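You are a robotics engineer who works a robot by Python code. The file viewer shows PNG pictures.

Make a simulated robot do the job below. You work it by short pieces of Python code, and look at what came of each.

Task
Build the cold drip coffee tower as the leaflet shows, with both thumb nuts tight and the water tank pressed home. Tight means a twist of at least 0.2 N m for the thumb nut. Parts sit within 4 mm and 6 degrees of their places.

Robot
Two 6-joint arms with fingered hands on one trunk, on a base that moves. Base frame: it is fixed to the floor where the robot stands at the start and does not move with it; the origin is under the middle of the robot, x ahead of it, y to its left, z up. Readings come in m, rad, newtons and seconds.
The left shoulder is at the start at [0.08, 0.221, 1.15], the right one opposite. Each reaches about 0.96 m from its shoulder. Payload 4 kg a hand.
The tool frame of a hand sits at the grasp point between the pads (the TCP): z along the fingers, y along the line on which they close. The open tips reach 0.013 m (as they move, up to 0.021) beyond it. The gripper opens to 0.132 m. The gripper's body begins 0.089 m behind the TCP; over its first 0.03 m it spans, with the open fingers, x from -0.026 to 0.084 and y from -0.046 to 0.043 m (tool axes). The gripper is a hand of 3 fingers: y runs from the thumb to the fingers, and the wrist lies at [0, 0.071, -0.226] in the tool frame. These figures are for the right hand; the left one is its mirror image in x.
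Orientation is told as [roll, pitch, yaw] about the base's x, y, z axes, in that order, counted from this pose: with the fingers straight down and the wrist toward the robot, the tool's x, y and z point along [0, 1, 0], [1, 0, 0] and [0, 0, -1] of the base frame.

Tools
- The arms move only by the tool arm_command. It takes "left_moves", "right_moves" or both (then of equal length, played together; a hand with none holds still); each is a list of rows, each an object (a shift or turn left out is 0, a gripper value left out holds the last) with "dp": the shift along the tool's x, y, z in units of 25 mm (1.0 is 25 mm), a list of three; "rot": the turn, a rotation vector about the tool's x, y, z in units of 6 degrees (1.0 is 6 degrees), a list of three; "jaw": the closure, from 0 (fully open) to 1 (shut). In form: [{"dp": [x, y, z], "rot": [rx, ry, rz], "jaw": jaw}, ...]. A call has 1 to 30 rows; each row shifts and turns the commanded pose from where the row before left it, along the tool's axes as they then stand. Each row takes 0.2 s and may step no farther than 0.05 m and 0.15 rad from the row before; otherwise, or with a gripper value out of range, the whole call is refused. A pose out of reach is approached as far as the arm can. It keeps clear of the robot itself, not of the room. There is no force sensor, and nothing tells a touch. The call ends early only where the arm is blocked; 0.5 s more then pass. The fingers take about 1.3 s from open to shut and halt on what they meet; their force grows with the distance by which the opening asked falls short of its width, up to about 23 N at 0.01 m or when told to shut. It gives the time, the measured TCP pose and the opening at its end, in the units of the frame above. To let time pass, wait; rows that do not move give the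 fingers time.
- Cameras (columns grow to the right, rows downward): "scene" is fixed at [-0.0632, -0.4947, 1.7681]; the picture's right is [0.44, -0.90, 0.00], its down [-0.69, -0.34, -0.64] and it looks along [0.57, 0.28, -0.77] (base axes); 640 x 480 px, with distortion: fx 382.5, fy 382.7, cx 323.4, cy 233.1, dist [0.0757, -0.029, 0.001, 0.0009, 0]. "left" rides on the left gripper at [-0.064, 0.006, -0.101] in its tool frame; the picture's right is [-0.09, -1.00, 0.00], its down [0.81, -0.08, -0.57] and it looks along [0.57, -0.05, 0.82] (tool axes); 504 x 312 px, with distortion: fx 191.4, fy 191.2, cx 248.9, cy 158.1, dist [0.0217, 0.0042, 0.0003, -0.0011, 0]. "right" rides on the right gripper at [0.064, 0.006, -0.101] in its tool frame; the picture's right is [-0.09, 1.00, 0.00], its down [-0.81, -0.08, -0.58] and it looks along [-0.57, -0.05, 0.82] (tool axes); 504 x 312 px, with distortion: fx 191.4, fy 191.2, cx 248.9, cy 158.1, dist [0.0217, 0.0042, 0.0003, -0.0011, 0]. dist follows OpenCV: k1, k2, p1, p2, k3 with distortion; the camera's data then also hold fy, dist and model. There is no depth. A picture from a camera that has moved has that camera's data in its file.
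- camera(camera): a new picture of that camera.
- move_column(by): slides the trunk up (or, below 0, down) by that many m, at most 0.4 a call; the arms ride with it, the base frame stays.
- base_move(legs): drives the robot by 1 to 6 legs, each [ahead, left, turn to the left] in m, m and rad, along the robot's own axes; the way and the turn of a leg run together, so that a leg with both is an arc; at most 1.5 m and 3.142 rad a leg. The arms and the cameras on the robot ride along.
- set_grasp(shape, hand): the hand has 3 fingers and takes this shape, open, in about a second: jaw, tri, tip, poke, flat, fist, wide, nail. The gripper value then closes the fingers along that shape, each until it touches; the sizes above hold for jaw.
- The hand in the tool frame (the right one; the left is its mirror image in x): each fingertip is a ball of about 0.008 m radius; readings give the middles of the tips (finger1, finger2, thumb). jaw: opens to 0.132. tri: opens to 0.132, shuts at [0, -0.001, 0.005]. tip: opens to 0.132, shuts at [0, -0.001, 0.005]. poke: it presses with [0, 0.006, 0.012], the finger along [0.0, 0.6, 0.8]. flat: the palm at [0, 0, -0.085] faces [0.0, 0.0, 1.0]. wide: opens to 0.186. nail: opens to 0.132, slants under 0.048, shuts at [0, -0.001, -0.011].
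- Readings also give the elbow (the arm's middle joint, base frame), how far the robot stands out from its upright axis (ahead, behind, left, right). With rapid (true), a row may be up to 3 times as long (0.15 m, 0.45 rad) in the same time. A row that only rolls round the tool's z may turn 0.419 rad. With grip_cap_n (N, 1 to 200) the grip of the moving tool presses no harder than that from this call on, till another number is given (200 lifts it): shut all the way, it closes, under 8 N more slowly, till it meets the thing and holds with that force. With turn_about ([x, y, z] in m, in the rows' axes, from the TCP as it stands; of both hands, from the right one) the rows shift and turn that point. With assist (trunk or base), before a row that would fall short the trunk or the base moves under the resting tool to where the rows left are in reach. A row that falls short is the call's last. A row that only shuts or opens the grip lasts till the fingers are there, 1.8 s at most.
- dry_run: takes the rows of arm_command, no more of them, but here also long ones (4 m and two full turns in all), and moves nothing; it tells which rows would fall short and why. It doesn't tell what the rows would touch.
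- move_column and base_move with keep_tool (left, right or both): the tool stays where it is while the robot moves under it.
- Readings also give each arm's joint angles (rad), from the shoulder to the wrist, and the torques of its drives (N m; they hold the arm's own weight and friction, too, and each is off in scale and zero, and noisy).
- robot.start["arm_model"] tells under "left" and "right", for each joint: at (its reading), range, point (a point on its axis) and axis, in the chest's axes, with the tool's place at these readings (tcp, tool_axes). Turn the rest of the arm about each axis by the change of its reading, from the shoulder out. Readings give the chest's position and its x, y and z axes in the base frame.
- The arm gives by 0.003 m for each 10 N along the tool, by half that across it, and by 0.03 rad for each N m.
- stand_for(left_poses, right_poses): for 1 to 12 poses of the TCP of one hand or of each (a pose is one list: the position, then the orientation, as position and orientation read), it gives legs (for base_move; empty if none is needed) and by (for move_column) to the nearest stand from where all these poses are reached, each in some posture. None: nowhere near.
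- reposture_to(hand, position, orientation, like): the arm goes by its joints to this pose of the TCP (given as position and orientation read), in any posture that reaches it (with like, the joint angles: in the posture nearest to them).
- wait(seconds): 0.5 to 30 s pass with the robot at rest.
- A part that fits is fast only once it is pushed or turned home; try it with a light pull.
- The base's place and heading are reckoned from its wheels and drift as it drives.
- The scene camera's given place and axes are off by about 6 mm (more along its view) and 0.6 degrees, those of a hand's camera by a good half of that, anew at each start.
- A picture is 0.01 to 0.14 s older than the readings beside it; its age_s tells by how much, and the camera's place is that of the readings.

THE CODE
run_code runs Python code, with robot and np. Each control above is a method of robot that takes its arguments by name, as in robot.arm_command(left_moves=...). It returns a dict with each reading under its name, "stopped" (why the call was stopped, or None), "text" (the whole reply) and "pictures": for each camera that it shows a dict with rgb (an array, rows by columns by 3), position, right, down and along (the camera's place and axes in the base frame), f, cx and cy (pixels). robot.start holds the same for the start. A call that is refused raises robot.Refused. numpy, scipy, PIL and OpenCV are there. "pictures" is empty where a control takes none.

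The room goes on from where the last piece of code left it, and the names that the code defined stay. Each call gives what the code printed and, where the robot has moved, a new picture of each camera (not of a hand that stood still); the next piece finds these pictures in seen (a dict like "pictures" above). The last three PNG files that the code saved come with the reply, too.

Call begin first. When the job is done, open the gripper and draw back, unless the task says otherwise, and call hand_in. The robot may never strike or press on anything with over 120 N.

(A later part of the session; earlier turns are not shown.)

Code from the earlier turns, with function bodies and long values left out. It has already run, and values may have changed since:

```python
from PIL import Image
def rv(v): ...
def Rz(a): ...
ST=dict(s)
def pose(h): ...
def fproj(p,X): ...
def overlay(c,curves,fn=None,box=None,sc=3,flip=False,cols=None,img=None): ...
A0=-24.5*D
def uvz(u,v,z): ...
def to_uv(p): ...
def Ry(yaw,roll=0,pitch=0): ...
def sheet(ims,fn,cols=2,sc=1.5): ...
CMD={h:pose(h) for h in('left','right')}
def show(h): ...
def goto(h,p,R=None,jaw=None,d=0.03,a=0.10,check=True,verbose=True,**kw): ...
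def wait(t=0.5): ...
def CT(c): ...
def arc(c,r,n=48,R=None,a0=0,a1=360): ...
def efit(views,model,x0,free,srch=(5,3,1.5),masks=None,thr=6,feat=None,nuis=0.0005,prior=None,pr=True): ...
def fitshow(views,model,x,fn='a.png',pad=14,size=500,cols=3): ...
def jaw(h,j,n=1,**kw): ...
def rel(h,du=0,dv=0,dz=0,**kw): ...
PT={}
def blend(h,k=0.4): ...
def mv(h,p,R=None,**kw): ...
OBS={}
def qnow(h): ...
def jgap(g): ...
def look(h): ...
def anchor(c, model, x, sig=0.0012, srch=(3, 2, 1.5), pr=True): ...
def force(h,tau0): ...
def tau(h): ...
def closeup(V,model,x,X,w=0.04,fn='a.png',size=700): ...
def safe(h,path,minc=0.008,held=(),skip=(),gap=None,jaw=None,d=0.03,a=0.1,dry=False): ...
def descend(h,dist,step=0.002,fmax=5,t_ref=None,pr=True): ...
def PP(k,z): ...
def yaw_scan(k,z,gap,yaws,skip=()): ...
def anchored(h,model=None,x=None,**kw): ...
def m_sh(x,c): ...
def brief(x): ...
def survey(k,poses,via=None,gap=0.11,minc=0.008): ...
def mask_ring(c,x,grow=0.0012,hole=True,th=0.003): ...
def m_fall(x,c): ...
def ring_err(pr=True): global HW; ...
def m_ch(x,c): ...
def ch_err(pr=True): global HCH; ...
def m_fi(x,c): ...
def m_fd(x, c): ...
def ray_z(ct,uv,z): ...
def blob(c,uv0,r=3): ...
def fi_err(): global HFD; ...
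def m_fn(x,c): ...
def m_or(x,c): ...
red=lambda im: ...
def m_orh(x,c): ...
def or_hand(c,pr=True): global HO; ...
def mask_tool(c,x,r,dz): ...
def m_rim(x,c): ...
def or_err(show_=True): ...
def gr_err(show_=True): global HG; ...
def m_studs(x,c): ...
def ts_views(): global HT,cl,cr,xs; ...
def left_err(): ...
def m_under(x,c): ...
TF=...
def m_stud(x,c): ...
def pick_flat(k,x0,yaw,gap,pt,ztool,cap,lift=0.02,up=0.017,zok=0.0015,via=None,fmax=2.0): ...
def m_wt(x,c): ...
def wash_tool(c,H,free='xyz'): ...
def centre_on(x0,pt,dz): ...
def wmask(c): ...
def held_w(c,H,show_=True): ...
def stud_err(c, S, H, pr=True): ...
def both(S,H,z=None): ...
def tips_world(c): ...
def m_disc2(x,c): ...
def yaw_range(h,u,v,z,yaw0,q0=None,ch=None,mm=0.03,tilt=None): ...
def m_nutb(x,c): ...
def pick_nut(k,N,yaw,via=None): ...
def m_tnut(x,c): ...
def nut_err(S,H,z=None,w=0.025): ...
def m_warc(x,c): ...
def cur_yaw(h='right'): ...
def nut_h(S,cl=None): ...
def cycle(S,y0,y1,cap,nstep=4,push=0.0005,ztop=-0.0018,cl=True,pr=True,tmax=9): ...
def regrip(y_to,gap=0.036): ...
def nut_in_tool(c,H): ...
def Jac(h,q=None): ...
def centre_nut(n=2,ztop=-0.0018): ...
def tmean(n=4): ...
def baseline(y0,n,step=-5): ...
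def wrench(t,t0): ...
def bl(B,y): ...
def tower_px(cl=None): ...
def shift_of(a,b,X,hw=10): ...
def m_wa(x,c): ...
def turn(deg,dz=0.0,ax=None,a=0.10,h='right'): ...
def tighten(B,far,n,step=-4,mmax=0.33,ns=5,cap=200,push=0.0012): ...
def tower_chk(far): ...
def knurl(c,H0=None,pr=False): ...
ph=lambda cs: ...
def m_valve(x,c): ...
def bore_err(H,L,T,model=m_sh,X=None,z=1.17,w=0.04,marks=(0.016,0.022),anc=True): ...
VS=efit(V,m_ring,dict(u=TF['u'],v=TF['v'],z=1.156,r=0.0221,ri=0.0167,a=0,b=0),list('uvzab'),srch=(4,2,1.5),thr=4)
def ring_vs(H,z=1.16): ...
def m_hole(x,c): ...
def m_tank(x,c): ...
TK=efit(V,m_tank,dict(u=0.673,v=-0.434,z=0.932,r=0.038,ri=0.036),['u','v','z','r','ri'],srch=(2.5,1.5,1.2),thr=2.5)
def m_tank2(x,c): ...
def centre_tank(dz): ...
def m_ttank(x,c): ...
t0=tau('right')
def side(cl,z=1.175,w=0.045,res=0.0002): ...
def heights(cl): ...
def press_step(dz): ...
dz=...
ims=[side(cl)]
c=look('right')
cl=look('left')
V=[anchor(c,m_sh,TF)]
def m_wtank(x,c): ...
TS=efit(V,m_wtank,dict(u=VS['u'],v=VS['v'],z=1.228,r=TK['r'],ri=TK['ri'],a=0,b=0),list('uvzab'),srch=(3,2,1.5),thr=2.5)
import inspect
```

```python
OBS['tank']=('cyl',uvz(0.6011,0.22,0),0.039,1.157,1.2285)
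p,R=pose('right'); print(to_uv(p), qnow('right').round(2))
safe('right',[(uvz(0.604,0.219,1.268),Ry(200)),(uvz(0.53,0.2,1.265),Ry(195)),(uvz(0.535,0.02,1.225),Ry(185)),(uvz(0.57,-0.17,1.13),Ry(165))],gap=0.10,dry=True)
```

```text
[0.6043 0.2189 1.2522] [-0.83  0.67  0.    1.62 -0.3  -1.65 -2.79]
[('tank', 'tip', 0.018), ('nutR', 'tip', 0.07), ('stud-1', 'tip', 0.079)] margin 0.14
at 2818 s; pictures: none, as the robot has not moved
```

```python
safe('right',[(uvz(0.604,0.219,1.268),Ry(200)),(uvz(0.53,0.2,1.265),Ry(195)),(uvz(0.535,0.02,1.225),Ry(185)),(uvz(0.57,-0.17,1.13),Ry(165))],gap=0.10)
yaw_scan('lid',0.876,0.05,range(40,181,20),skip=('t_knob',))
```

```text
[('tank', 'tip', 0.018), ('nutR', 'tip', 0.07), ('stud-1', 'tip', 0.079)] margin 0.14
r uvz [ 0.5683 -0.172   1.1301] rpy [ -0.1  -0.3 165.2] gap 0.0996 q [-0.16  0.02  2.22 -0.26 -1.59 -2.82] res [-1.7 -2.   0.1] [0.14 0.32 0.22]
40 ok 0.15 [('holderV', 'dip', 0.012), ('holderF', 'dip', 0.045), ('t_rim', 'dip', 0.092)]
60 ok 0.3 [('holderV', 'dip', 0.004), ('holderF', 'dip', 0.047), ('t_rim', 'dip', 0.102)]
80 ok 0.48 [('holderV', 'dip', 0.006), ('holderF', 'dip', 0.058), ('holderT', 'dip', 0.098)]
100 ok 0.7 [('holderV', 'dip', 0.016), ('holderF', 'dip', 0.074), ('holderT', 'dip', 0.087)]
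120 ok 0.92 [('holderV', 'dip', 0.03), ('holderT', 'dip', 0.081), ('holderF', 'tip', 0.088)]
140 ok 0.56 [('holderV', 'tip', 0.042), ('t_rim', 'dip', 0.08), ('holderT', 'dip', 0.081)]
160 ok 0.02 [('holderV', 'tip', 0.037), ('holderF', 'dip', 0.073), ('t_rim', 'dip', 0.075)]
180 FAIL 0.0 [('holderF', 'fing', 0.037), ('holderV', 'tip', 0.067), ('t_rim', 'dip', 0.076)]
at 2822 s; pictures: scene, right
```

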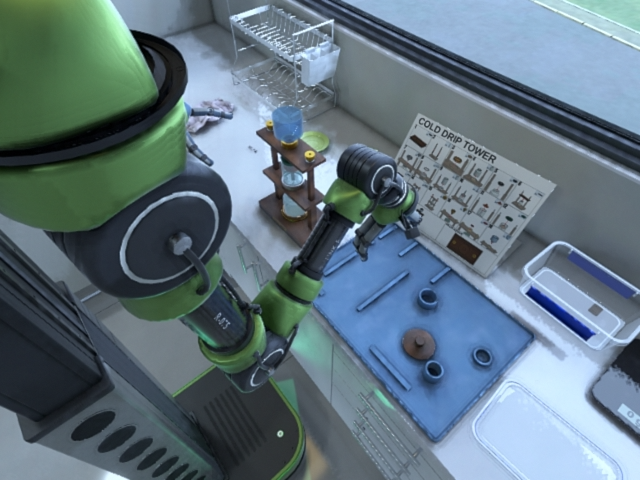

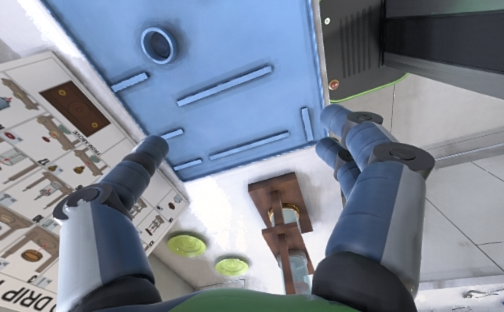

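```python
V=survey('lid',[(0,0,0.96,140),(0,0,0.935,120),(0,0,0.935,70)],via=[(uvz(0.58,-0.27,1.03),Ry(150))],gap=0.08)
ims=[closeup(c,PP('lid',0.868),0.06) if False else c['rgb'] for c in V]
```

```text
[('t_knob', 'tip', 0.076), ('holderV', 'tip', 0.082), ('t_lid', 'tip', 0.084)] margin 0.21
r uvz [ 0.5774 -0.3176  0.9611] rpy [ -0.1  -0.1 139.8] gap 0.079 q [ 0.18 -0.05  1.78 -0.36 -1.13 -2.56] res [-1.4 -0.7  1.1] [ 0.12  0.05 -0.22]
[('holderV', 'tip', 0.053), ('t_knob', 'tip', 0.055), ('t_lid', 'tip', 0.059)] margin 0.59
r uvz [ 0.5802 -0.3158  0.9354] rpy [ -0.2   0.2 119.7] gap 0.079 q [ 0.12 -0.01  1.65 -0.58 -1.23 -2.13] res [1.4 1.1 0.4] [-0.11 -0.26 -0.33]
[('holderV', 'tip', 0.033), ('t_knob', 'tip', 0.055), ('t_lid', 'tip', 0.059)] margin 0.24
r uvz [ 0.5776 -0.3164  0.934 ] rpy [-0.1 -0.2 70. ] gap 0.079 q [ 0.1   0.15  1.47 -0.68 -1.77 -1.4 ] res [-1.2  0.5 -1. ] [ 0.12 -0.17 -0.01]
at 2830 s; pictures: scene, right
```

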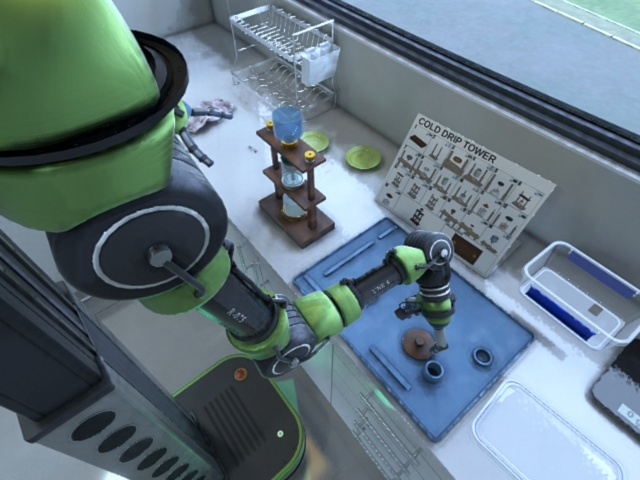

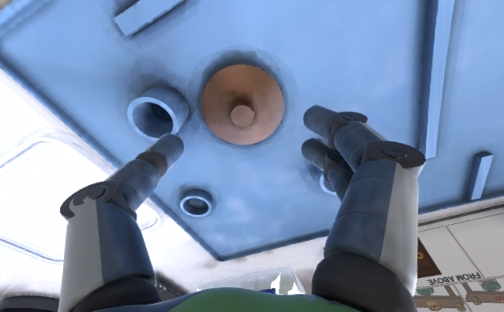

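```python
def m_lid(x,c):
    return [arc(uvz(x['u'],x['v'],x['z']),x['r'],64), arc(uvz(x['u']+x.get('du',0),x['v']+x.get('dv',0),x['zk']),x['rk'],24)]
x0=dict(u=0.5788,v=-0.317,z=0.8639,r=0.0388,zk=0.880,rk=0.009)
LD=efit(V,m_lid,x0,['u','v','z','r','zk','rk'],thr=4,srch=(4,2,1.5))
fitshow(V,m_lid,LD,'a.png',size=600)
ims=[]
for c in V:
    uv,z=fproj(c,PP('lid',0.868)); r=0.055*c['f']/z
    ims.append(overlay(c,[np.zeros((1,3))],None,(uv[0]-r,uv[1]-r,uv[0]+r,uv[1]+r),600/(2*r)))
sheet(ims,'b.png',3,1)
```

```text
{'u': 0.5802, 'v': -0.3172, 'z': 0.8616, 'r': 0.0393, 'zk': 0.8777, 'rk': 0.01} n [86, 88, 88] mad [0.12, 0.12, 0.13]
at 2830 s; pictures: a.png, b.png
```

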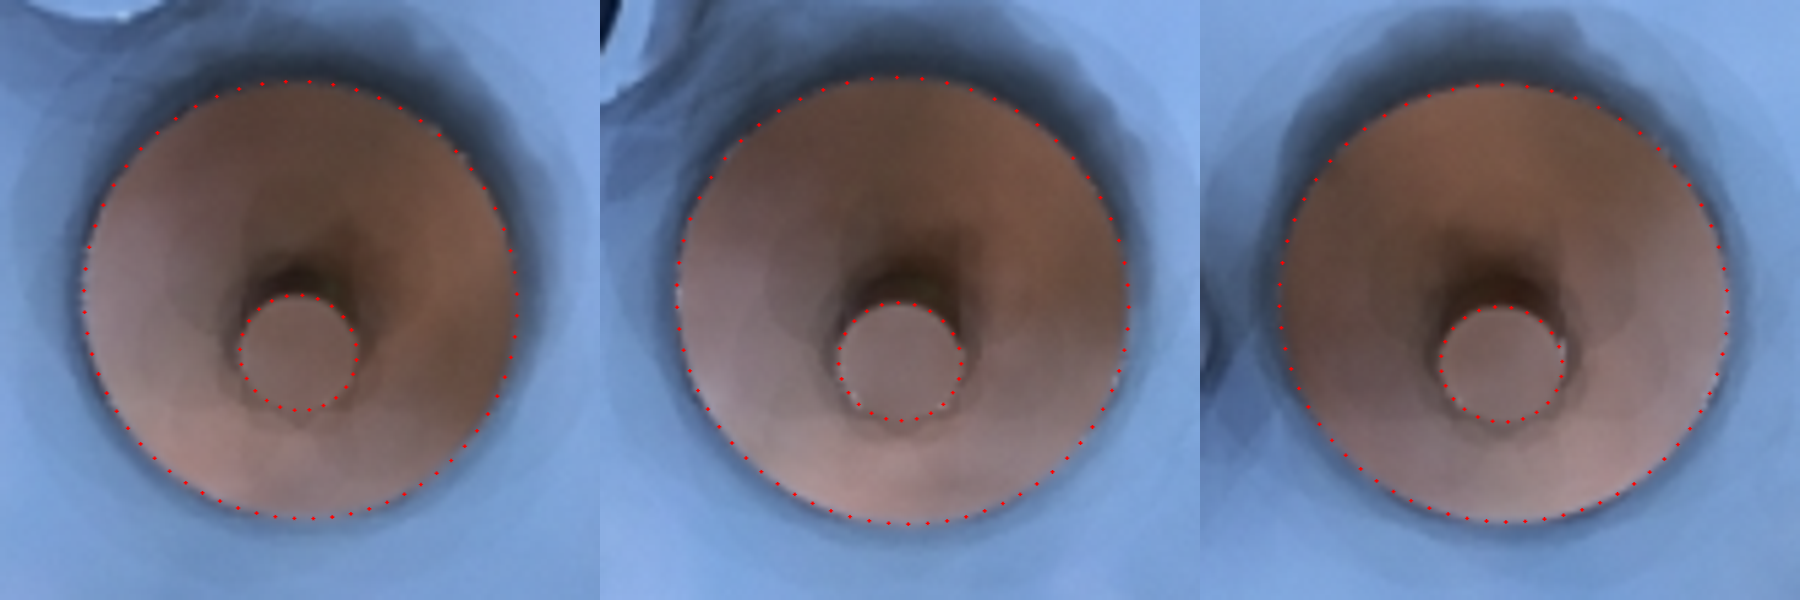

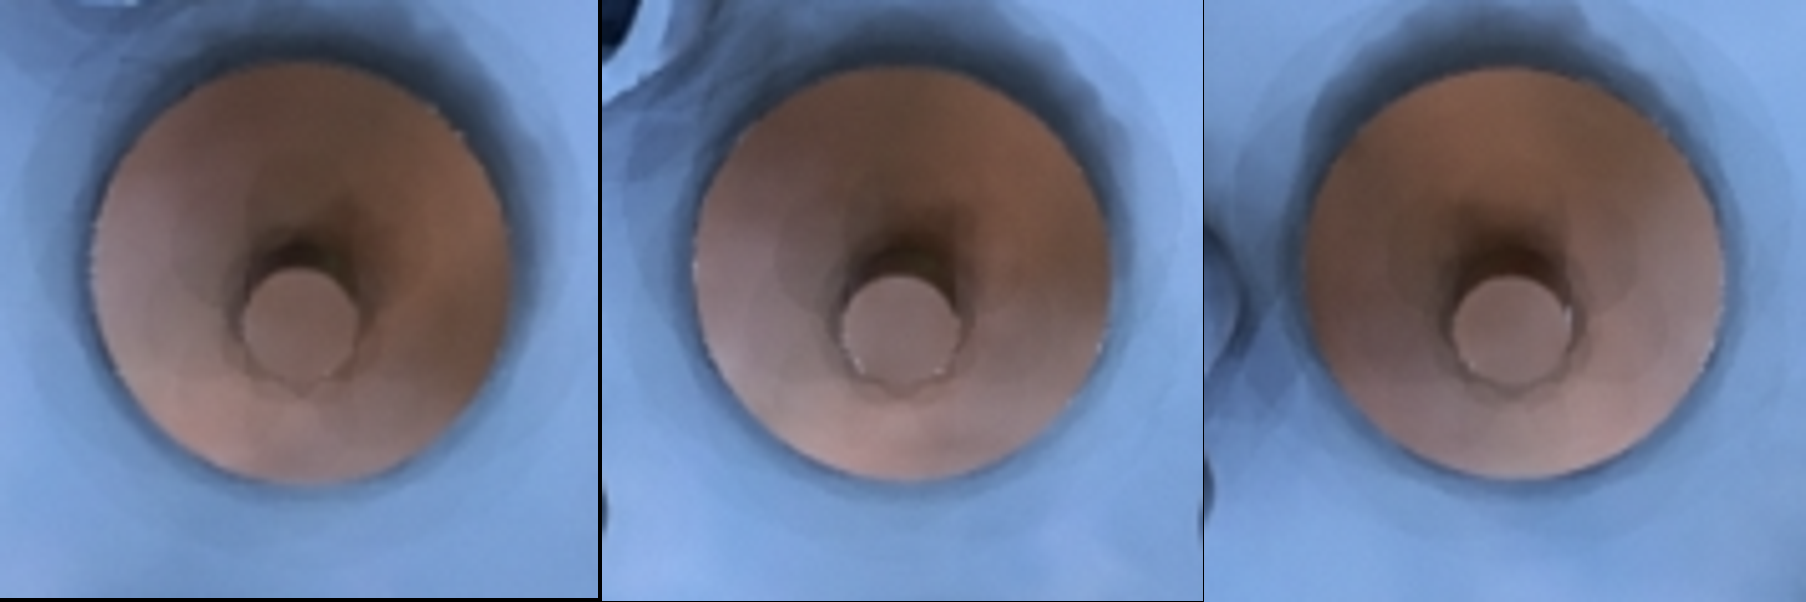

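```python
PT['lid'].update(u=LD['u'],v=LD['v'],z=LD['z'],r=LD['r'])
OBS['t_lid']=('cyl',uvz(LD['u'],LD['v'],0),0.0393,0.85,0.864); OBS['t_knob']=('cyl',uvz(LD['u'],LD['v'],0),0.01,0.85,0.879)
# slanted view: tool tilted about its y so that the camera looks at the lid from the side
yaw=90
R=Ry(yaw)@rv([0,-0.35,0])
print(R.round(2), to_uv(R[:,2]), to_uv(R[:,0]))
for pp in [uvz(0.53,-0.317,0.905)]:
    safe('right',[(uvz(0.55,-0.317,0.94),Ry(yaw)),(pp,R)],gap=0.10,dry=True)
```

```text
[[-0.85  0.41  0.31]
 [ 0.39  0.91 -0.14]
 [-0.34  0.   -0.94]] [ 0.3429 -0.     -0.9394] [-0.9394  0.     -0.3429]
[('holderV', 'tip', 0.004), ('counter', 'tip', 0.038), ('t_lid', 'tip', 0.042)] margin 0.3
at 2830 s; pictures: none, as the robot has not moved
```

```python
safe('right',[(uvz(0.55,-0.305,0.945),Ry(yaw)),(uvz(0.515,-0.30,0.905),Ry(yaw)@rv([0,-0.45,0]))],gap=0.08); wait(0.6)
c=look('right'); V.append(c)
uv,z=fproj(c,PP('lid',0.868)); r=0.055*c['f']/z
im1=overlay(c,[np.zeros((1,3))],None,(uv[0]-r,uv[1]-r,uv[0]+r,uv[1]+r),800/(2*r),flip=True)
im2=overlay(c,[np.vstack([l[0] for l in m_lid(LD,c)])],None,(uv[0]-r,uv[1]-r,uv[0]+r,uv[1]+r),800/(2*r),flip=True)
sheet([im1,im2],'a.png',2,1); print(to_uv(c['position']))
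```

```text
[('holderV', 'tip', 0.026), ('counter', 'tip', 0.037), ('t_lid', 'tip', 0.04)] margin 0.29
r uvz [ 0.5139 -0.3005  0.9048] rpy [-25.8   0.   90.1] gap 0.079 q [ 0.09 -0.33  1.8  -0.76 -1.1  -1.26] res [-1.1 -0.5 -0.2] [0.  0.  0.1]
[ 0.411  -0.2889  0.9738]
at 2833 s; pictures: scene, right, a.png
```

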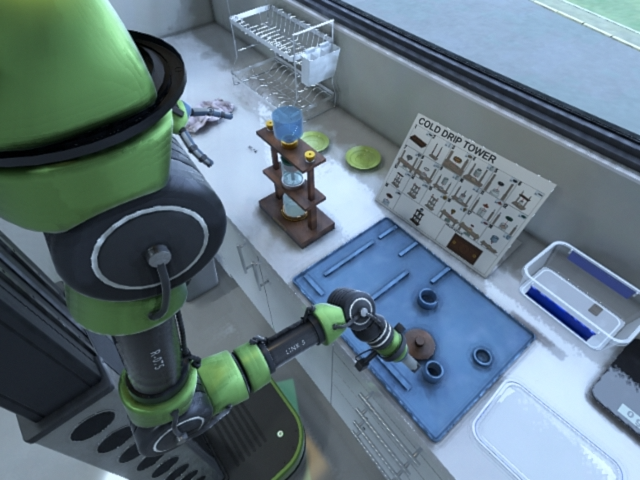

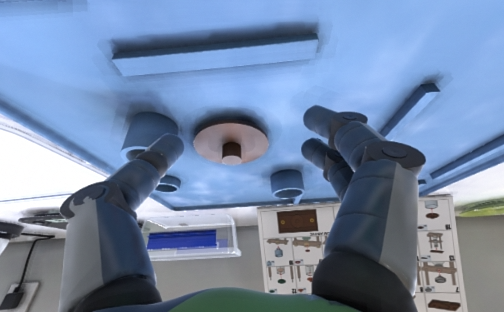

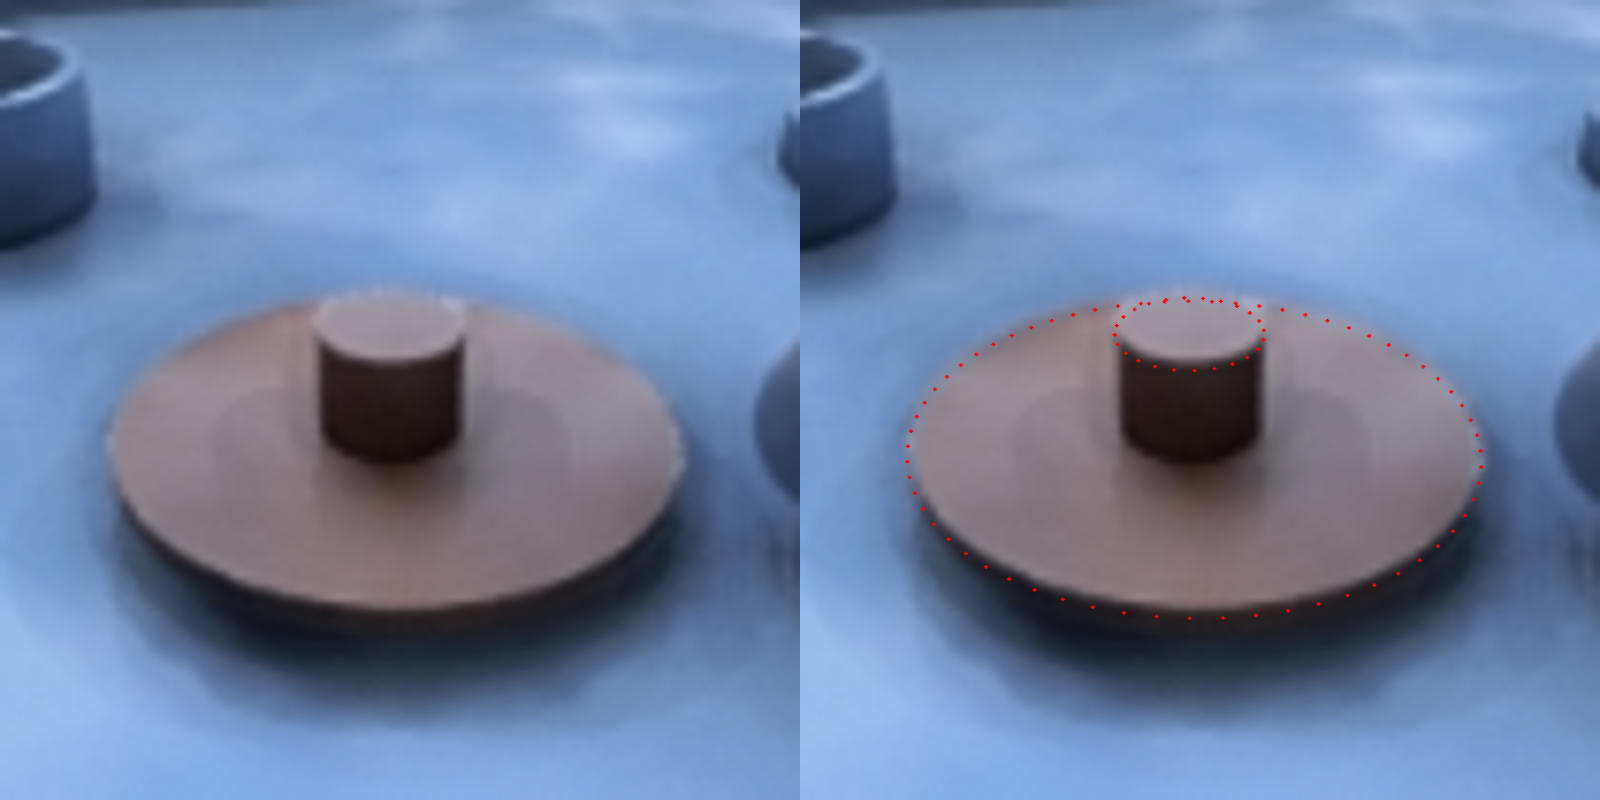

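```python
LD=efit(V,m_lid,LD,['u','v','z','r','zk','rk'],thr=4,srch=(3,2,1.5))
PT['lid'].update(u=LD['u'],v=LD['v'],z=LD['z'],r=LD['r'])
yaw=125; R=Ry(yaw); ptk=np.array([0,0.002,0])
P=uvz(LD['u'],LD['v'],0)-R@ptk
safe('right',[(uvz(0.54,-0.305,0.945),Ry(100)),(P+[0,0,0.925],R),(P+[0,0,0.905],R)],gap=0.045,jaw=jgap(0.045)); wait(0.6)
def centre_lid(dz):
    c=look('right'); x2=efit([c],m_lid,LD,['u','v','z','zk'],thr=4,srch=(4,2,1.5),prior=dict(z=0.0004,zk=0.0004)); d=uvz(x2['u'],x2['v'],0)-CMD['right'][1]@ptk-c['tcp'][0]; d[2]=0; print(to_uv(d)*1e3)
    fitshow([c],m_lid,x2,'a.png',size=600,pad=25)
    goto('right',CMD['right'][0]+[0.8*d[0],0.8*d[1],dz],verbose=False,d=0.005); wait(0.5); return x2
x2=centre_lid(-0.012); print(to_uv(pose('right')[0]))
```

```text
{'u': 0.5798, 'v': -0.3172, 'z': 0.8631, 'r': 0.039, 'zk': 0.8792, 'rk': 0.0099} n [86, 88, 88, 88] mad [0.12, 0.12, 0.13, 0.12]
[('t_knob', 'tip', 0.022), ('t_lid', 'tip', 0.028), ('holderV', 'tip', 0.039)] margin 0.51
r uvz [ 0.5802 -0.3173  0.9057] rpy [ -0.2  -0.3 125.1] gap 0.0454 q [ 0.14 -0.01  1.57 -0.55 -1.11 -2.19] res [-0.7  1.6  0.7] [0.33 0.02 0.11]
{'u': 0.5795, 'v': -0.3168, 'z': 0.8632, 'zk': 0.8792} n [67] mad [0.12]
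[ 0.2327 -1.268   0.    ]
[ 0.5818 -0.3181  0.8935]
at 2838 s; pictures: scene, right, a.png
```

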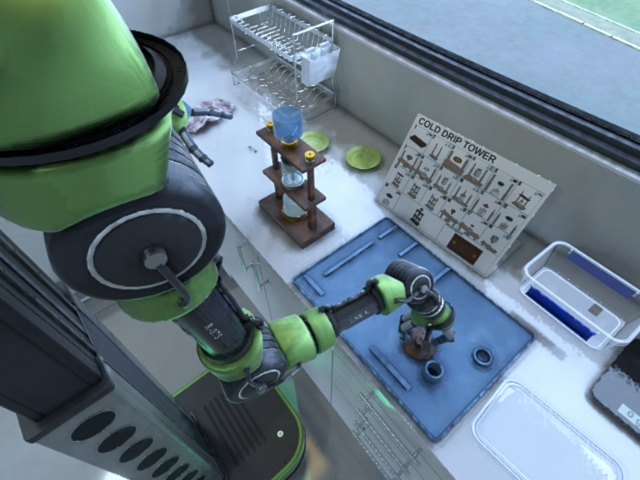

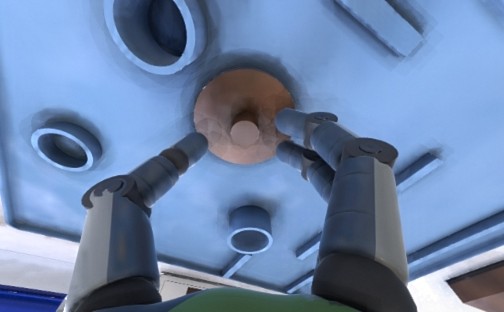

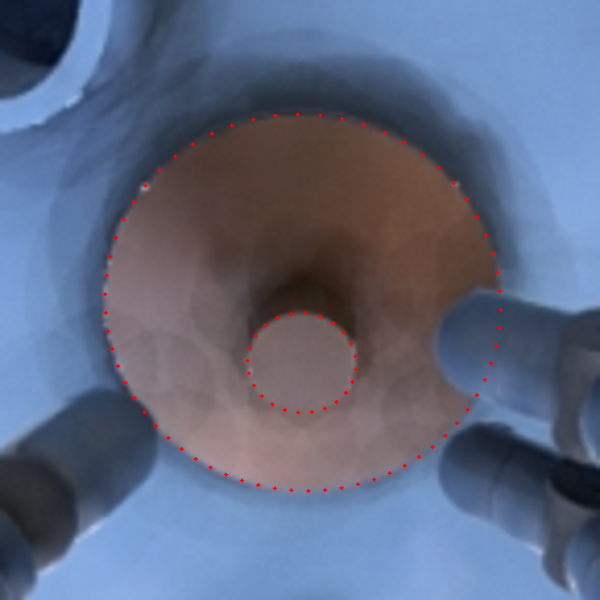

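```python
jaw('right',jgap(0.030),3); wait(0.5)
x2=centre_lid(-0.006); print(to_uv(pose('right')[0]))
x2=centre_lid(-0.003); print(to_uv(pose('right')[0]))
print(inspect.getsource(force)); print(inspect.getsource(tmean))
t0=tmean('right')
dz=pose('right')[0][2]-0.8788
descend('right',dz,step=0.002,fmax=4,t_ref=t0)
c=look('right'); x2=efit([c],m_lid,LD,['u','v','z','zk'],thr=4,srch=(4,2,1.5),prior=dict(z=0.0004,zk=0.0004)); print(c['tcp'][1].T@(uvz(x2['u'],x2['v'],x2['zk'])-c['tcp'][0]))
```

```text
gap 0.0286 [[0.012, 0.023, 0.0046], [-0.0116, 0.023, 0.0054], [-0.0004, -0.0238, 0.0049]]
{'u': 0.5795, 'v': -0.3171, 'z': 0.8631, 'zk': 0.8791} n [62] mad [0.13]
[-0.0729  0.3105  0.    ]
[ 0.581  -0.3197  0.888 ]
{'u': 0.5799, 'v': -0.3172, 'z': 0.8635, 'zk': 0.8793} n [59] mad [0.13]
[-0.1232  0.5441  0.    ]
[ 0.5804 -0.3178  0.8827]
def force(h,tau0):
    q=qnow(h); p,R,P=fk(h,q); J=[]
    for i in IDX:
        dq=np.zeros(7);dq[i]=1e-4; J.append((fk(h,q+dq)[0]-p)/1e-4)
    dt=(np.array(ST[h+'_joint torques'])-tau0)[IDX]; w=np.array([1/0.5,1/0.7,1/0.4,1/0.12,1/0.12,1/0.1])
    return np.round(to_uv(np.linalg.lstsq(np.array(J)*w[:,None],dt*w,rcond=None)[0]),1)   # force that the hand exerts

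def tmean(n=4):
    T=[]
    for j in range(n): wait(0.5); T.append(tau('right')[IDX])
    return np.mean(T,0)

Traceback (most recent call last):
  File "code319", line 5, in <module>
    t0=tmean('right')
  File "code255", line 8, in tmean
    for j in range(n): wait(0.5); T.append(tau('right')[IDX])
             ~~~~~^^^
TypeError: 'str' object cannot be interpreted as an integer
at 2842 s; pictures: scene, right, a.png
```

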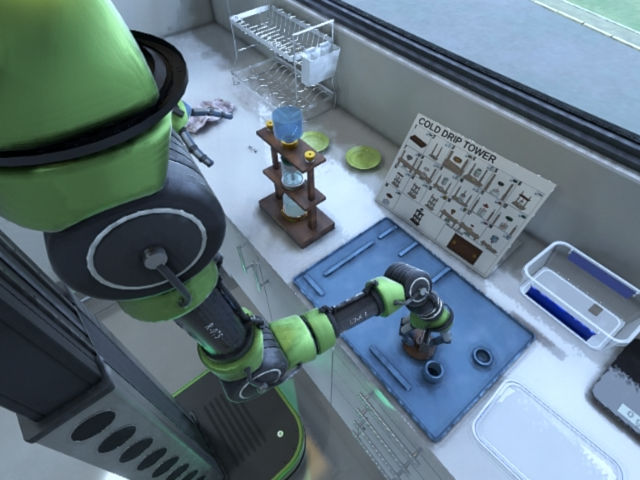

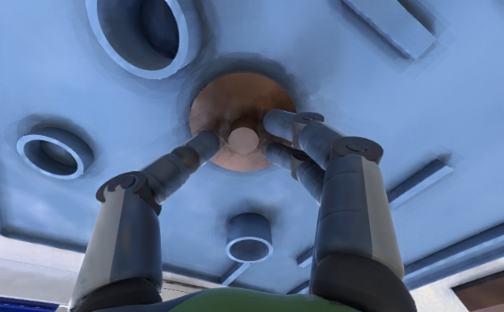

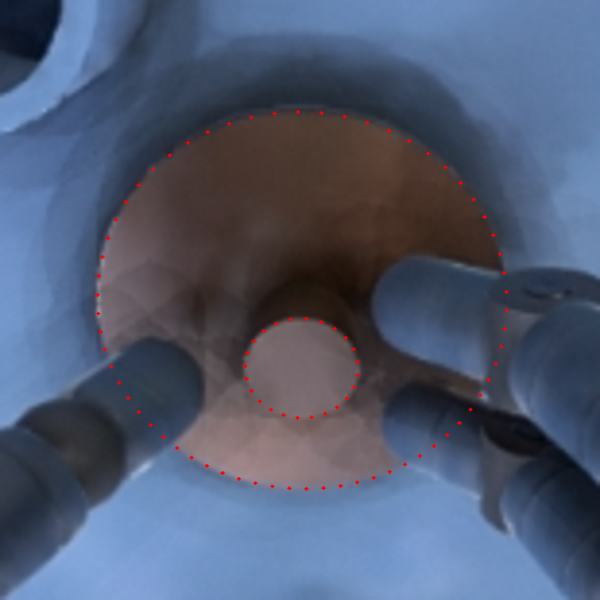

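```python
t0=tau('right')
dz=pose('right')[0][2]-0.8788
descend('right',dz,step=0.002,fmax=4,t_ref=t0)
c=look('right'); x2=efit([c],m_lid,LD,['u','v','z','zk'],thr=4,srch=(4,2,1.5),prior=dict(z=0.0004,zk=0.0004)); print(c['tcp'][1].T@(uvz(x2['u'],x2['v'],x2['zk'])-c['tcp'][0]))
```

```text
down 2.0 z 0.8813 F [0.3 0.2 0.6] res [ 0.4 -0.3 -1. ]
down 3.9 z 0.8804 F [0.1 0.3 1.4] res [-0.4 -0.   0. ]
{'u': 0.5797, 'v': -0.3174, 'z': 0.8636, 'zk': 0.8796} n [63] mad [0.13]
[0.0002 0.0017 0.001 ]
at 2844 s; pictures: scene, right
```

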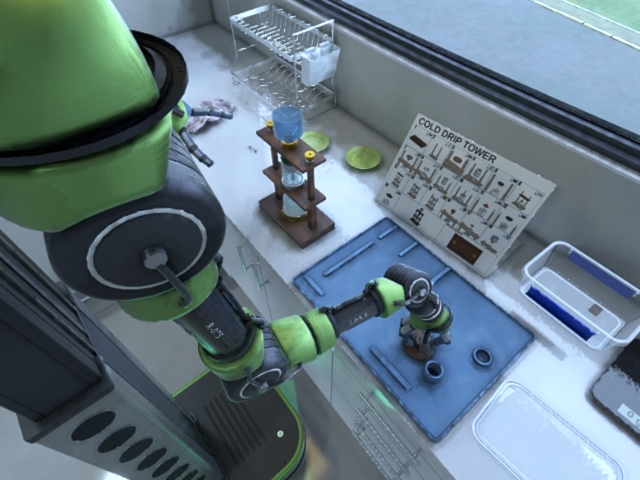

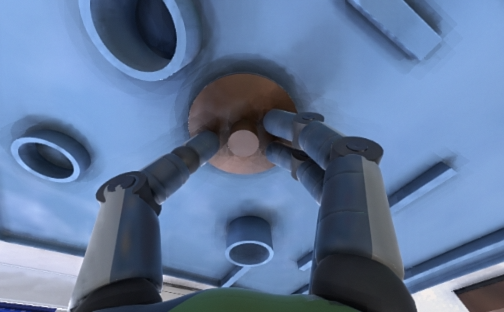

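```python
descend('right',0.0015,step=0.002,fmax=4,t_ref=t0)
jaw('right',1.0,2,grip_cap_n=6); wait(1.0); print(force('right',t0)); show('right')
def m_tlid(x,c):
    R=rv([x.get('a',0),x.get('b',0),0]); o=np.array([x['x'],x['y'],x['z']]); return [arc(o,x['r'],64,R),arc(o-R[:,2]*0.0161,0.0099,24,R)]
def lid_tool(c,H,free='xyz',prior=None):
    ct=CT(c); H=efit([ct],m_tlid,H,list(free),srch=(3,2,1.5),thr=4,prior=prior); fitshow([ct],m_tlid,H,'c.png',pad=30,size=600); return H
HL=dict(x=0.0002,y=0.0017,z=0.0156,r=0.039,a=0,b=0)
HL=lid_tool(look('right'),HL,'xyzab')
```

```text
down 1.5 z 0.8779 F [-0.1  0.3  0.1] res [ 1. -0. -1.]
gap 0.0118 [[0.0119, 0.0127, 0.0052], [-0.0122, 0.0131, 0.0049], [-0.0001, -0.0153, 0.0043]]
[ 0.6 -0.7 -0.5]
r uvz [ 0.5815 -0.3185  0.8779] rpy [ -0.2  -0.3 125.1] gap 0.0118 q [ 0.14  0.01  1.47 -0.57 -1.04 -2.14] res [ 0.9  0.  -1. ] [0.2  0.01 0.07]
{'x': -0.0001, 'y': 0.0022, 'z': 0.0156, 'a': 0.0029, 'b': 0.0} n [42] mad [0.1]
at 2848 s; pictures: scene, right, c.png
```

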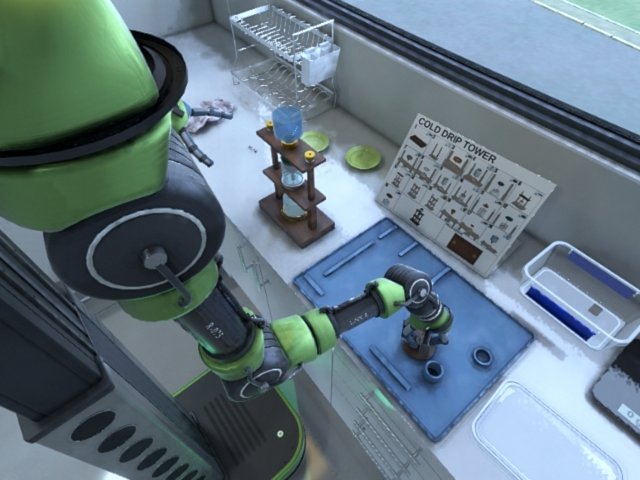

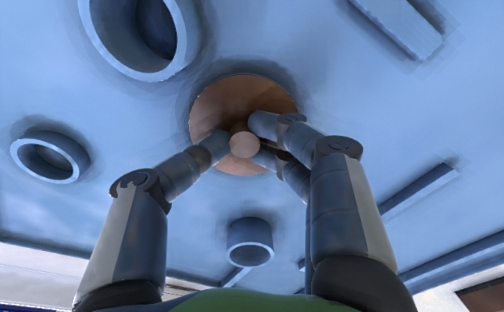

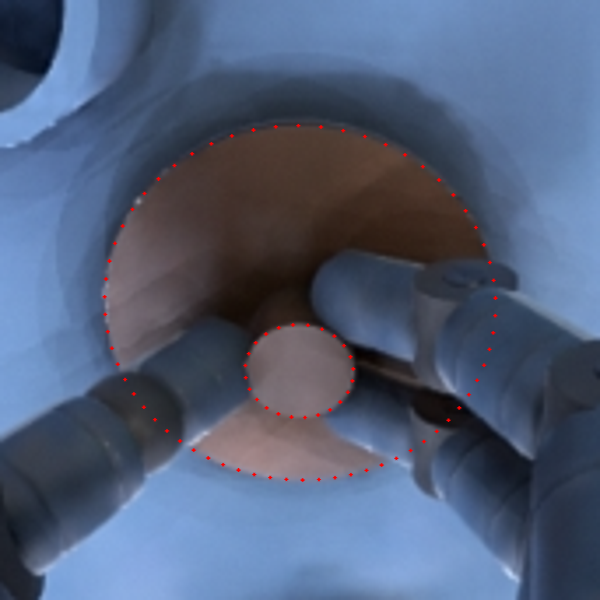

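```python
for dz in (0.004,0.008,0.03):
    rel('right',0,0,dz,d=0.003 if dz<0.01 else 0.008,verbose=False); wait(0.6)
    HL=lid_tool(look('right'),HL,'xyzab'); print(ST['right_finger_gap'],to_uv(pose('right')[0]))
```

```text
{'x': -0.0002, 'y': 0.0021, 'z': 0.0157, 'a': 0.0105, 'b': -0.0026} n [43] mad [0.11]
0.0118 [ 0.5808 -0.3206  0.8819]
{'x': -0.0, 'y': 0.0022, 'z': 0.0156, 'a': 0.0142, 'b': -0.0036} n [43] mad [0.14]
0.0118 [ 0.5801 -0.3188  0.8901]
{'x': 0.0, 'y': 0.0022, 'z': 0.0163, 'a': 0.0064, 'b': -0.027} n [43] mad [0.13]
0.0118 [ 0.58   -0.3179  0.9193]
at 2853 s; pictures: scene, right, c.png
```

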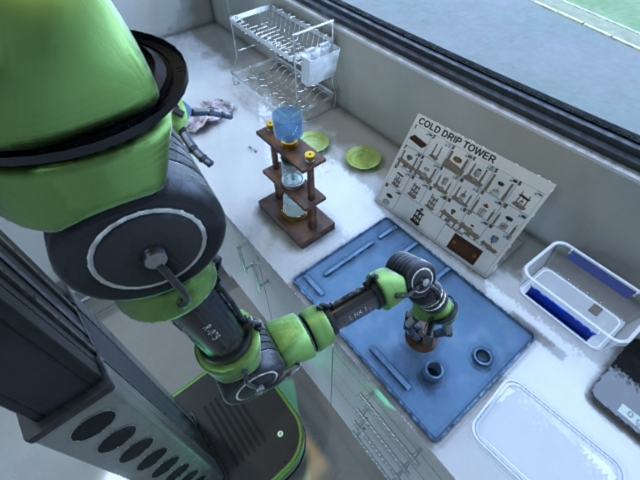

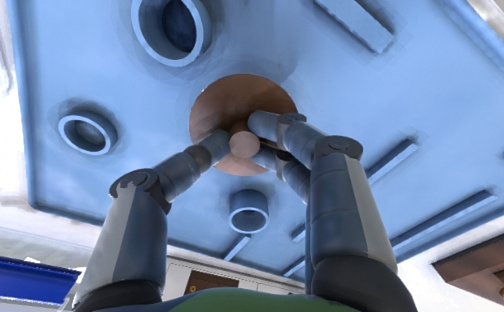

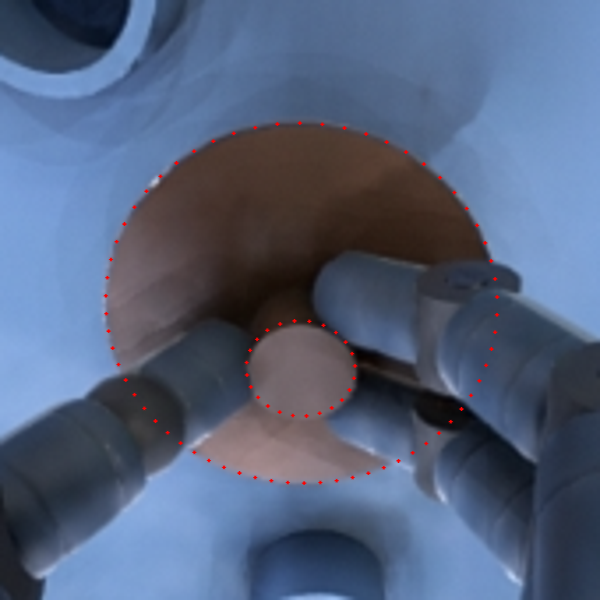

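```python
c0=look('right'); wait(2); c1=look('right')
HL=dict(x=0.0,y=0.0022,z=0.0156,r=0.039,a=0.005,b=0)
for c in (c0,c1): lid_tool(c,HL,'xyz')
OBS.pop('t_lid',None); OBS.pop('t_knob',None)
heldL=[((0.034*np.cos(a),0.002+0.034*np.sin(a),0.020),0.006) for a in np.linspace(0,2*np.pi,16,endpoint=False)]+[((0,0.002,0.020),0.006)]
path=[(uvz(0.58,-0.30,1.0),Ry(135)),(uvz(0.57,-0.17,1.13),Ry(165)),(uvz(0.535,0.02,1.235),Ry(185)),(uvz(0.535,0.12,1.275),Ry(193))]
safe('right',path,held=heldL,gap=0.012,d=0.02,a=0.07); wait(0.6)
HL=lid_tool(look('right'),HL,'xyz'); print(ST['right_finger_gap'])
```

```text
{'x': 0.0003, 'y': 0.0024, 'z': 0.0151} n [43] mad [0.25]
{'x': 0.0003, 'y': 0.0024, 'z': 0.0152} n [43] mad [0.26]
[('holderV', 'held', 0.038), ('tank', 'held', 0.049), ('counter', 'held', 0.065)] margin 0.1
r uvz [0.5365 0.1211 1.2738] rpy [   0.4   -0.2 -166.9] gap 0.0097 q [-0.8   0.5   2.05 -0.39 -1.92 -2.82] res [ 1.5  1.1 -1.2] [-0.44  0.13  0.06]
{'x': 0.0002, 'y': 0.0024, 'z': 0.0161} n [42] mad [0.26]
0.0097
at 2864 s; pictures: scene, right, c.png
```

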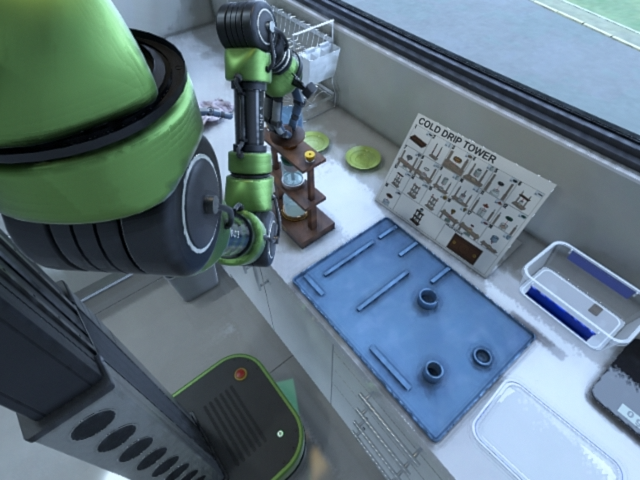

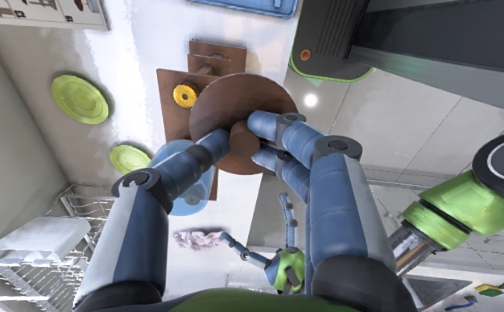

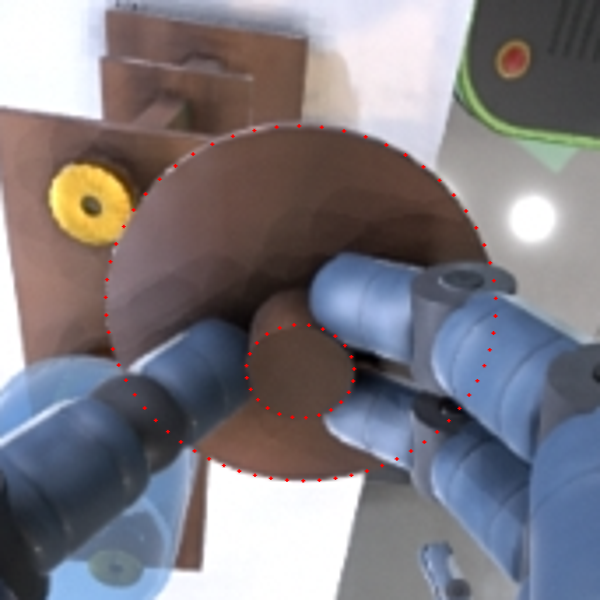

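```python
R=Ry(200); pl=np.array([0.0002,0.0023,0])
P=uvz(TS['u'],TS['v'],0)-R@pl
safe('right',[(uvz(0.57,0.19,1.275),Ry(198)),(P+[0,0,1.270],R)],held=heldL,gap=0.012,d=0.015,a=0.07)
c,cl,a,e=bore_err(HL,0.009,TS,z=1.235,w=0.055,marks=(0.0355,0.039))
HL=lid_tool(c,HL,'xyz'); print(ST['right_finger_gap'])
```

```text
[('tank', 'held', 0.015), ('valve', 'held', 0.085), ('nutR', 'held', 0.088)] margin 0.13
r uvz [0.6039 0.2207 1.268 ] rpy [   0.2   -0.1 -159.9] gap 0.0097 q [-0.83  0.71  1.62 -0.3  -1.68 -2.8 ] res [ 0.8 -0.3 -2. ] [-0.2   0.05  0.11]
anchor right [ 0.6 -2.3 -0.6]
target - point [ -0.8  -1.4 -15.1]
picture right = [-0.8214 -0.5704  0.    ]
{'x': 0.0001, 'y': 0.0026, 'z': 0.0162} n [39] mad [0.12]
0.0097
at 2867 s; pictures: scene, right, b.png, c.png
```

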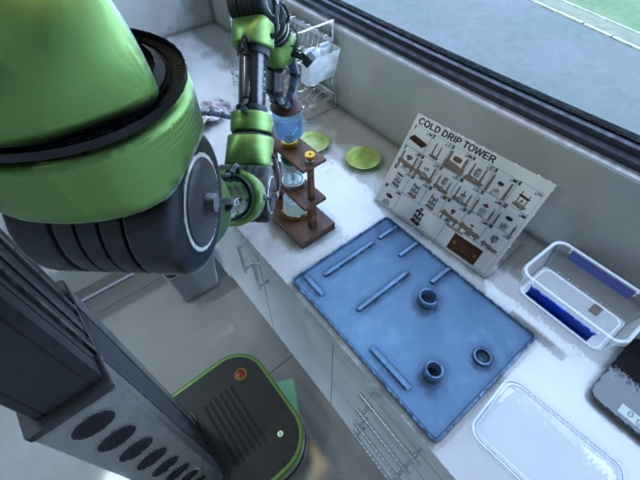

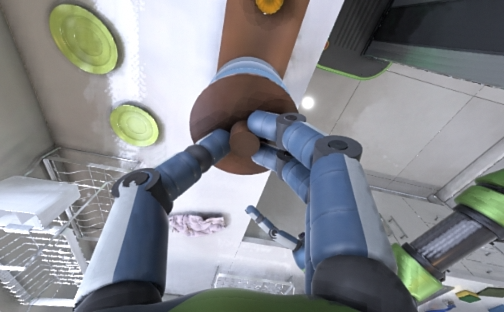

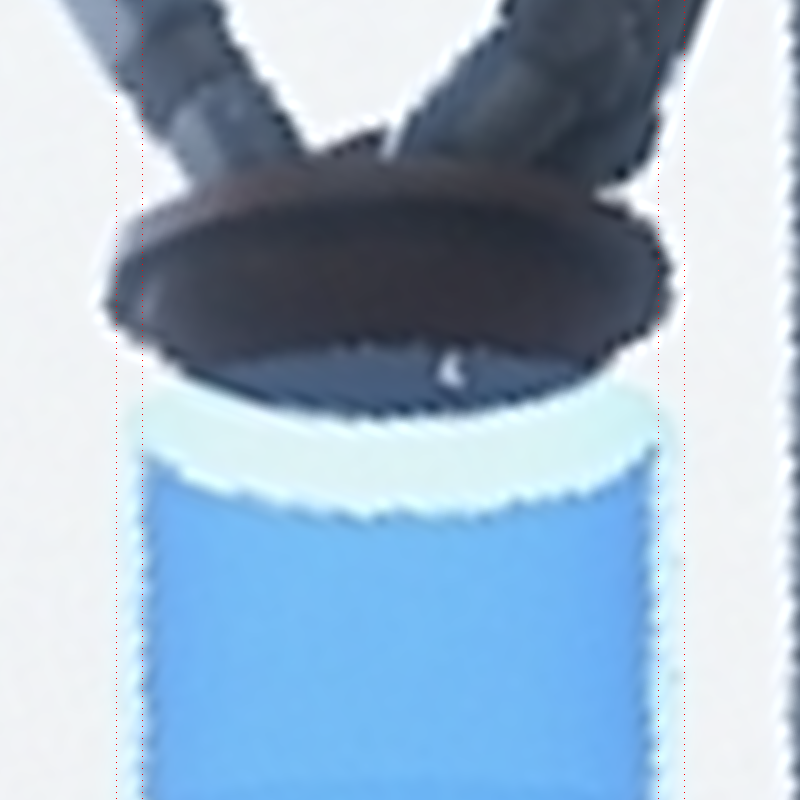

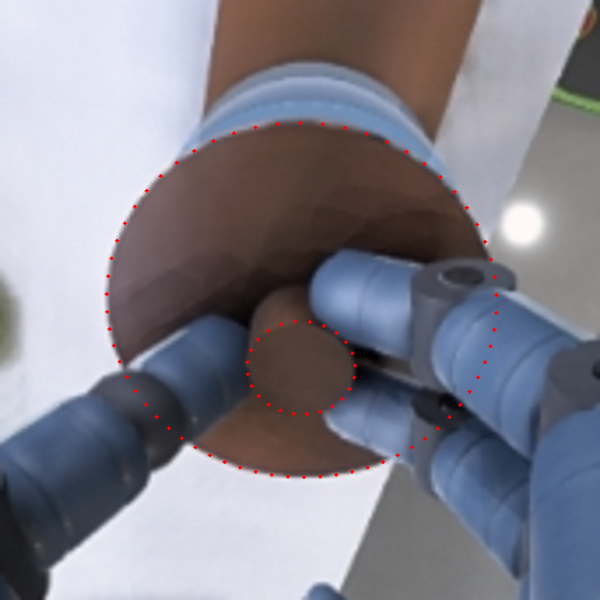

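```python
rel('right',-0.0008,-0.0014,-0.009,d=0.003,verbose=False)
c,cl,a,e=bore_err(HL,0.009,TS,z=1.235,w=0.055,marks=(0.0355,0.039))
HL=lid_tool(c,HL,'xyz'); show('right')
closeup([a],m_wtank,TS,uvz(TS['u'],TS['v'],1.235),0.055,'a.png',800)
```

```text
anchor right [ 0.6 -1.1 -0.7]
target - point [-0.4 -0.1 -6.7]
picture right = [-0.8213 -0.5705  0.    ]
{'x': 0.0002, 'y': 0.0026, 'z': 0.0161} n [41] mad [0.13]
r uvz [0.6029 0.2192 1.2595] rpy [   0.1    0.  -159.9] gap 0.0097 q [-0.83  0.69  1.62 -0.3  -1.66 -2.79] res [ 0.2 -0.3 -0.7] [ 0.03 -0.04  0.07]
at 2868 s; pictures: scene, right, b.png, c.png, a.png
```

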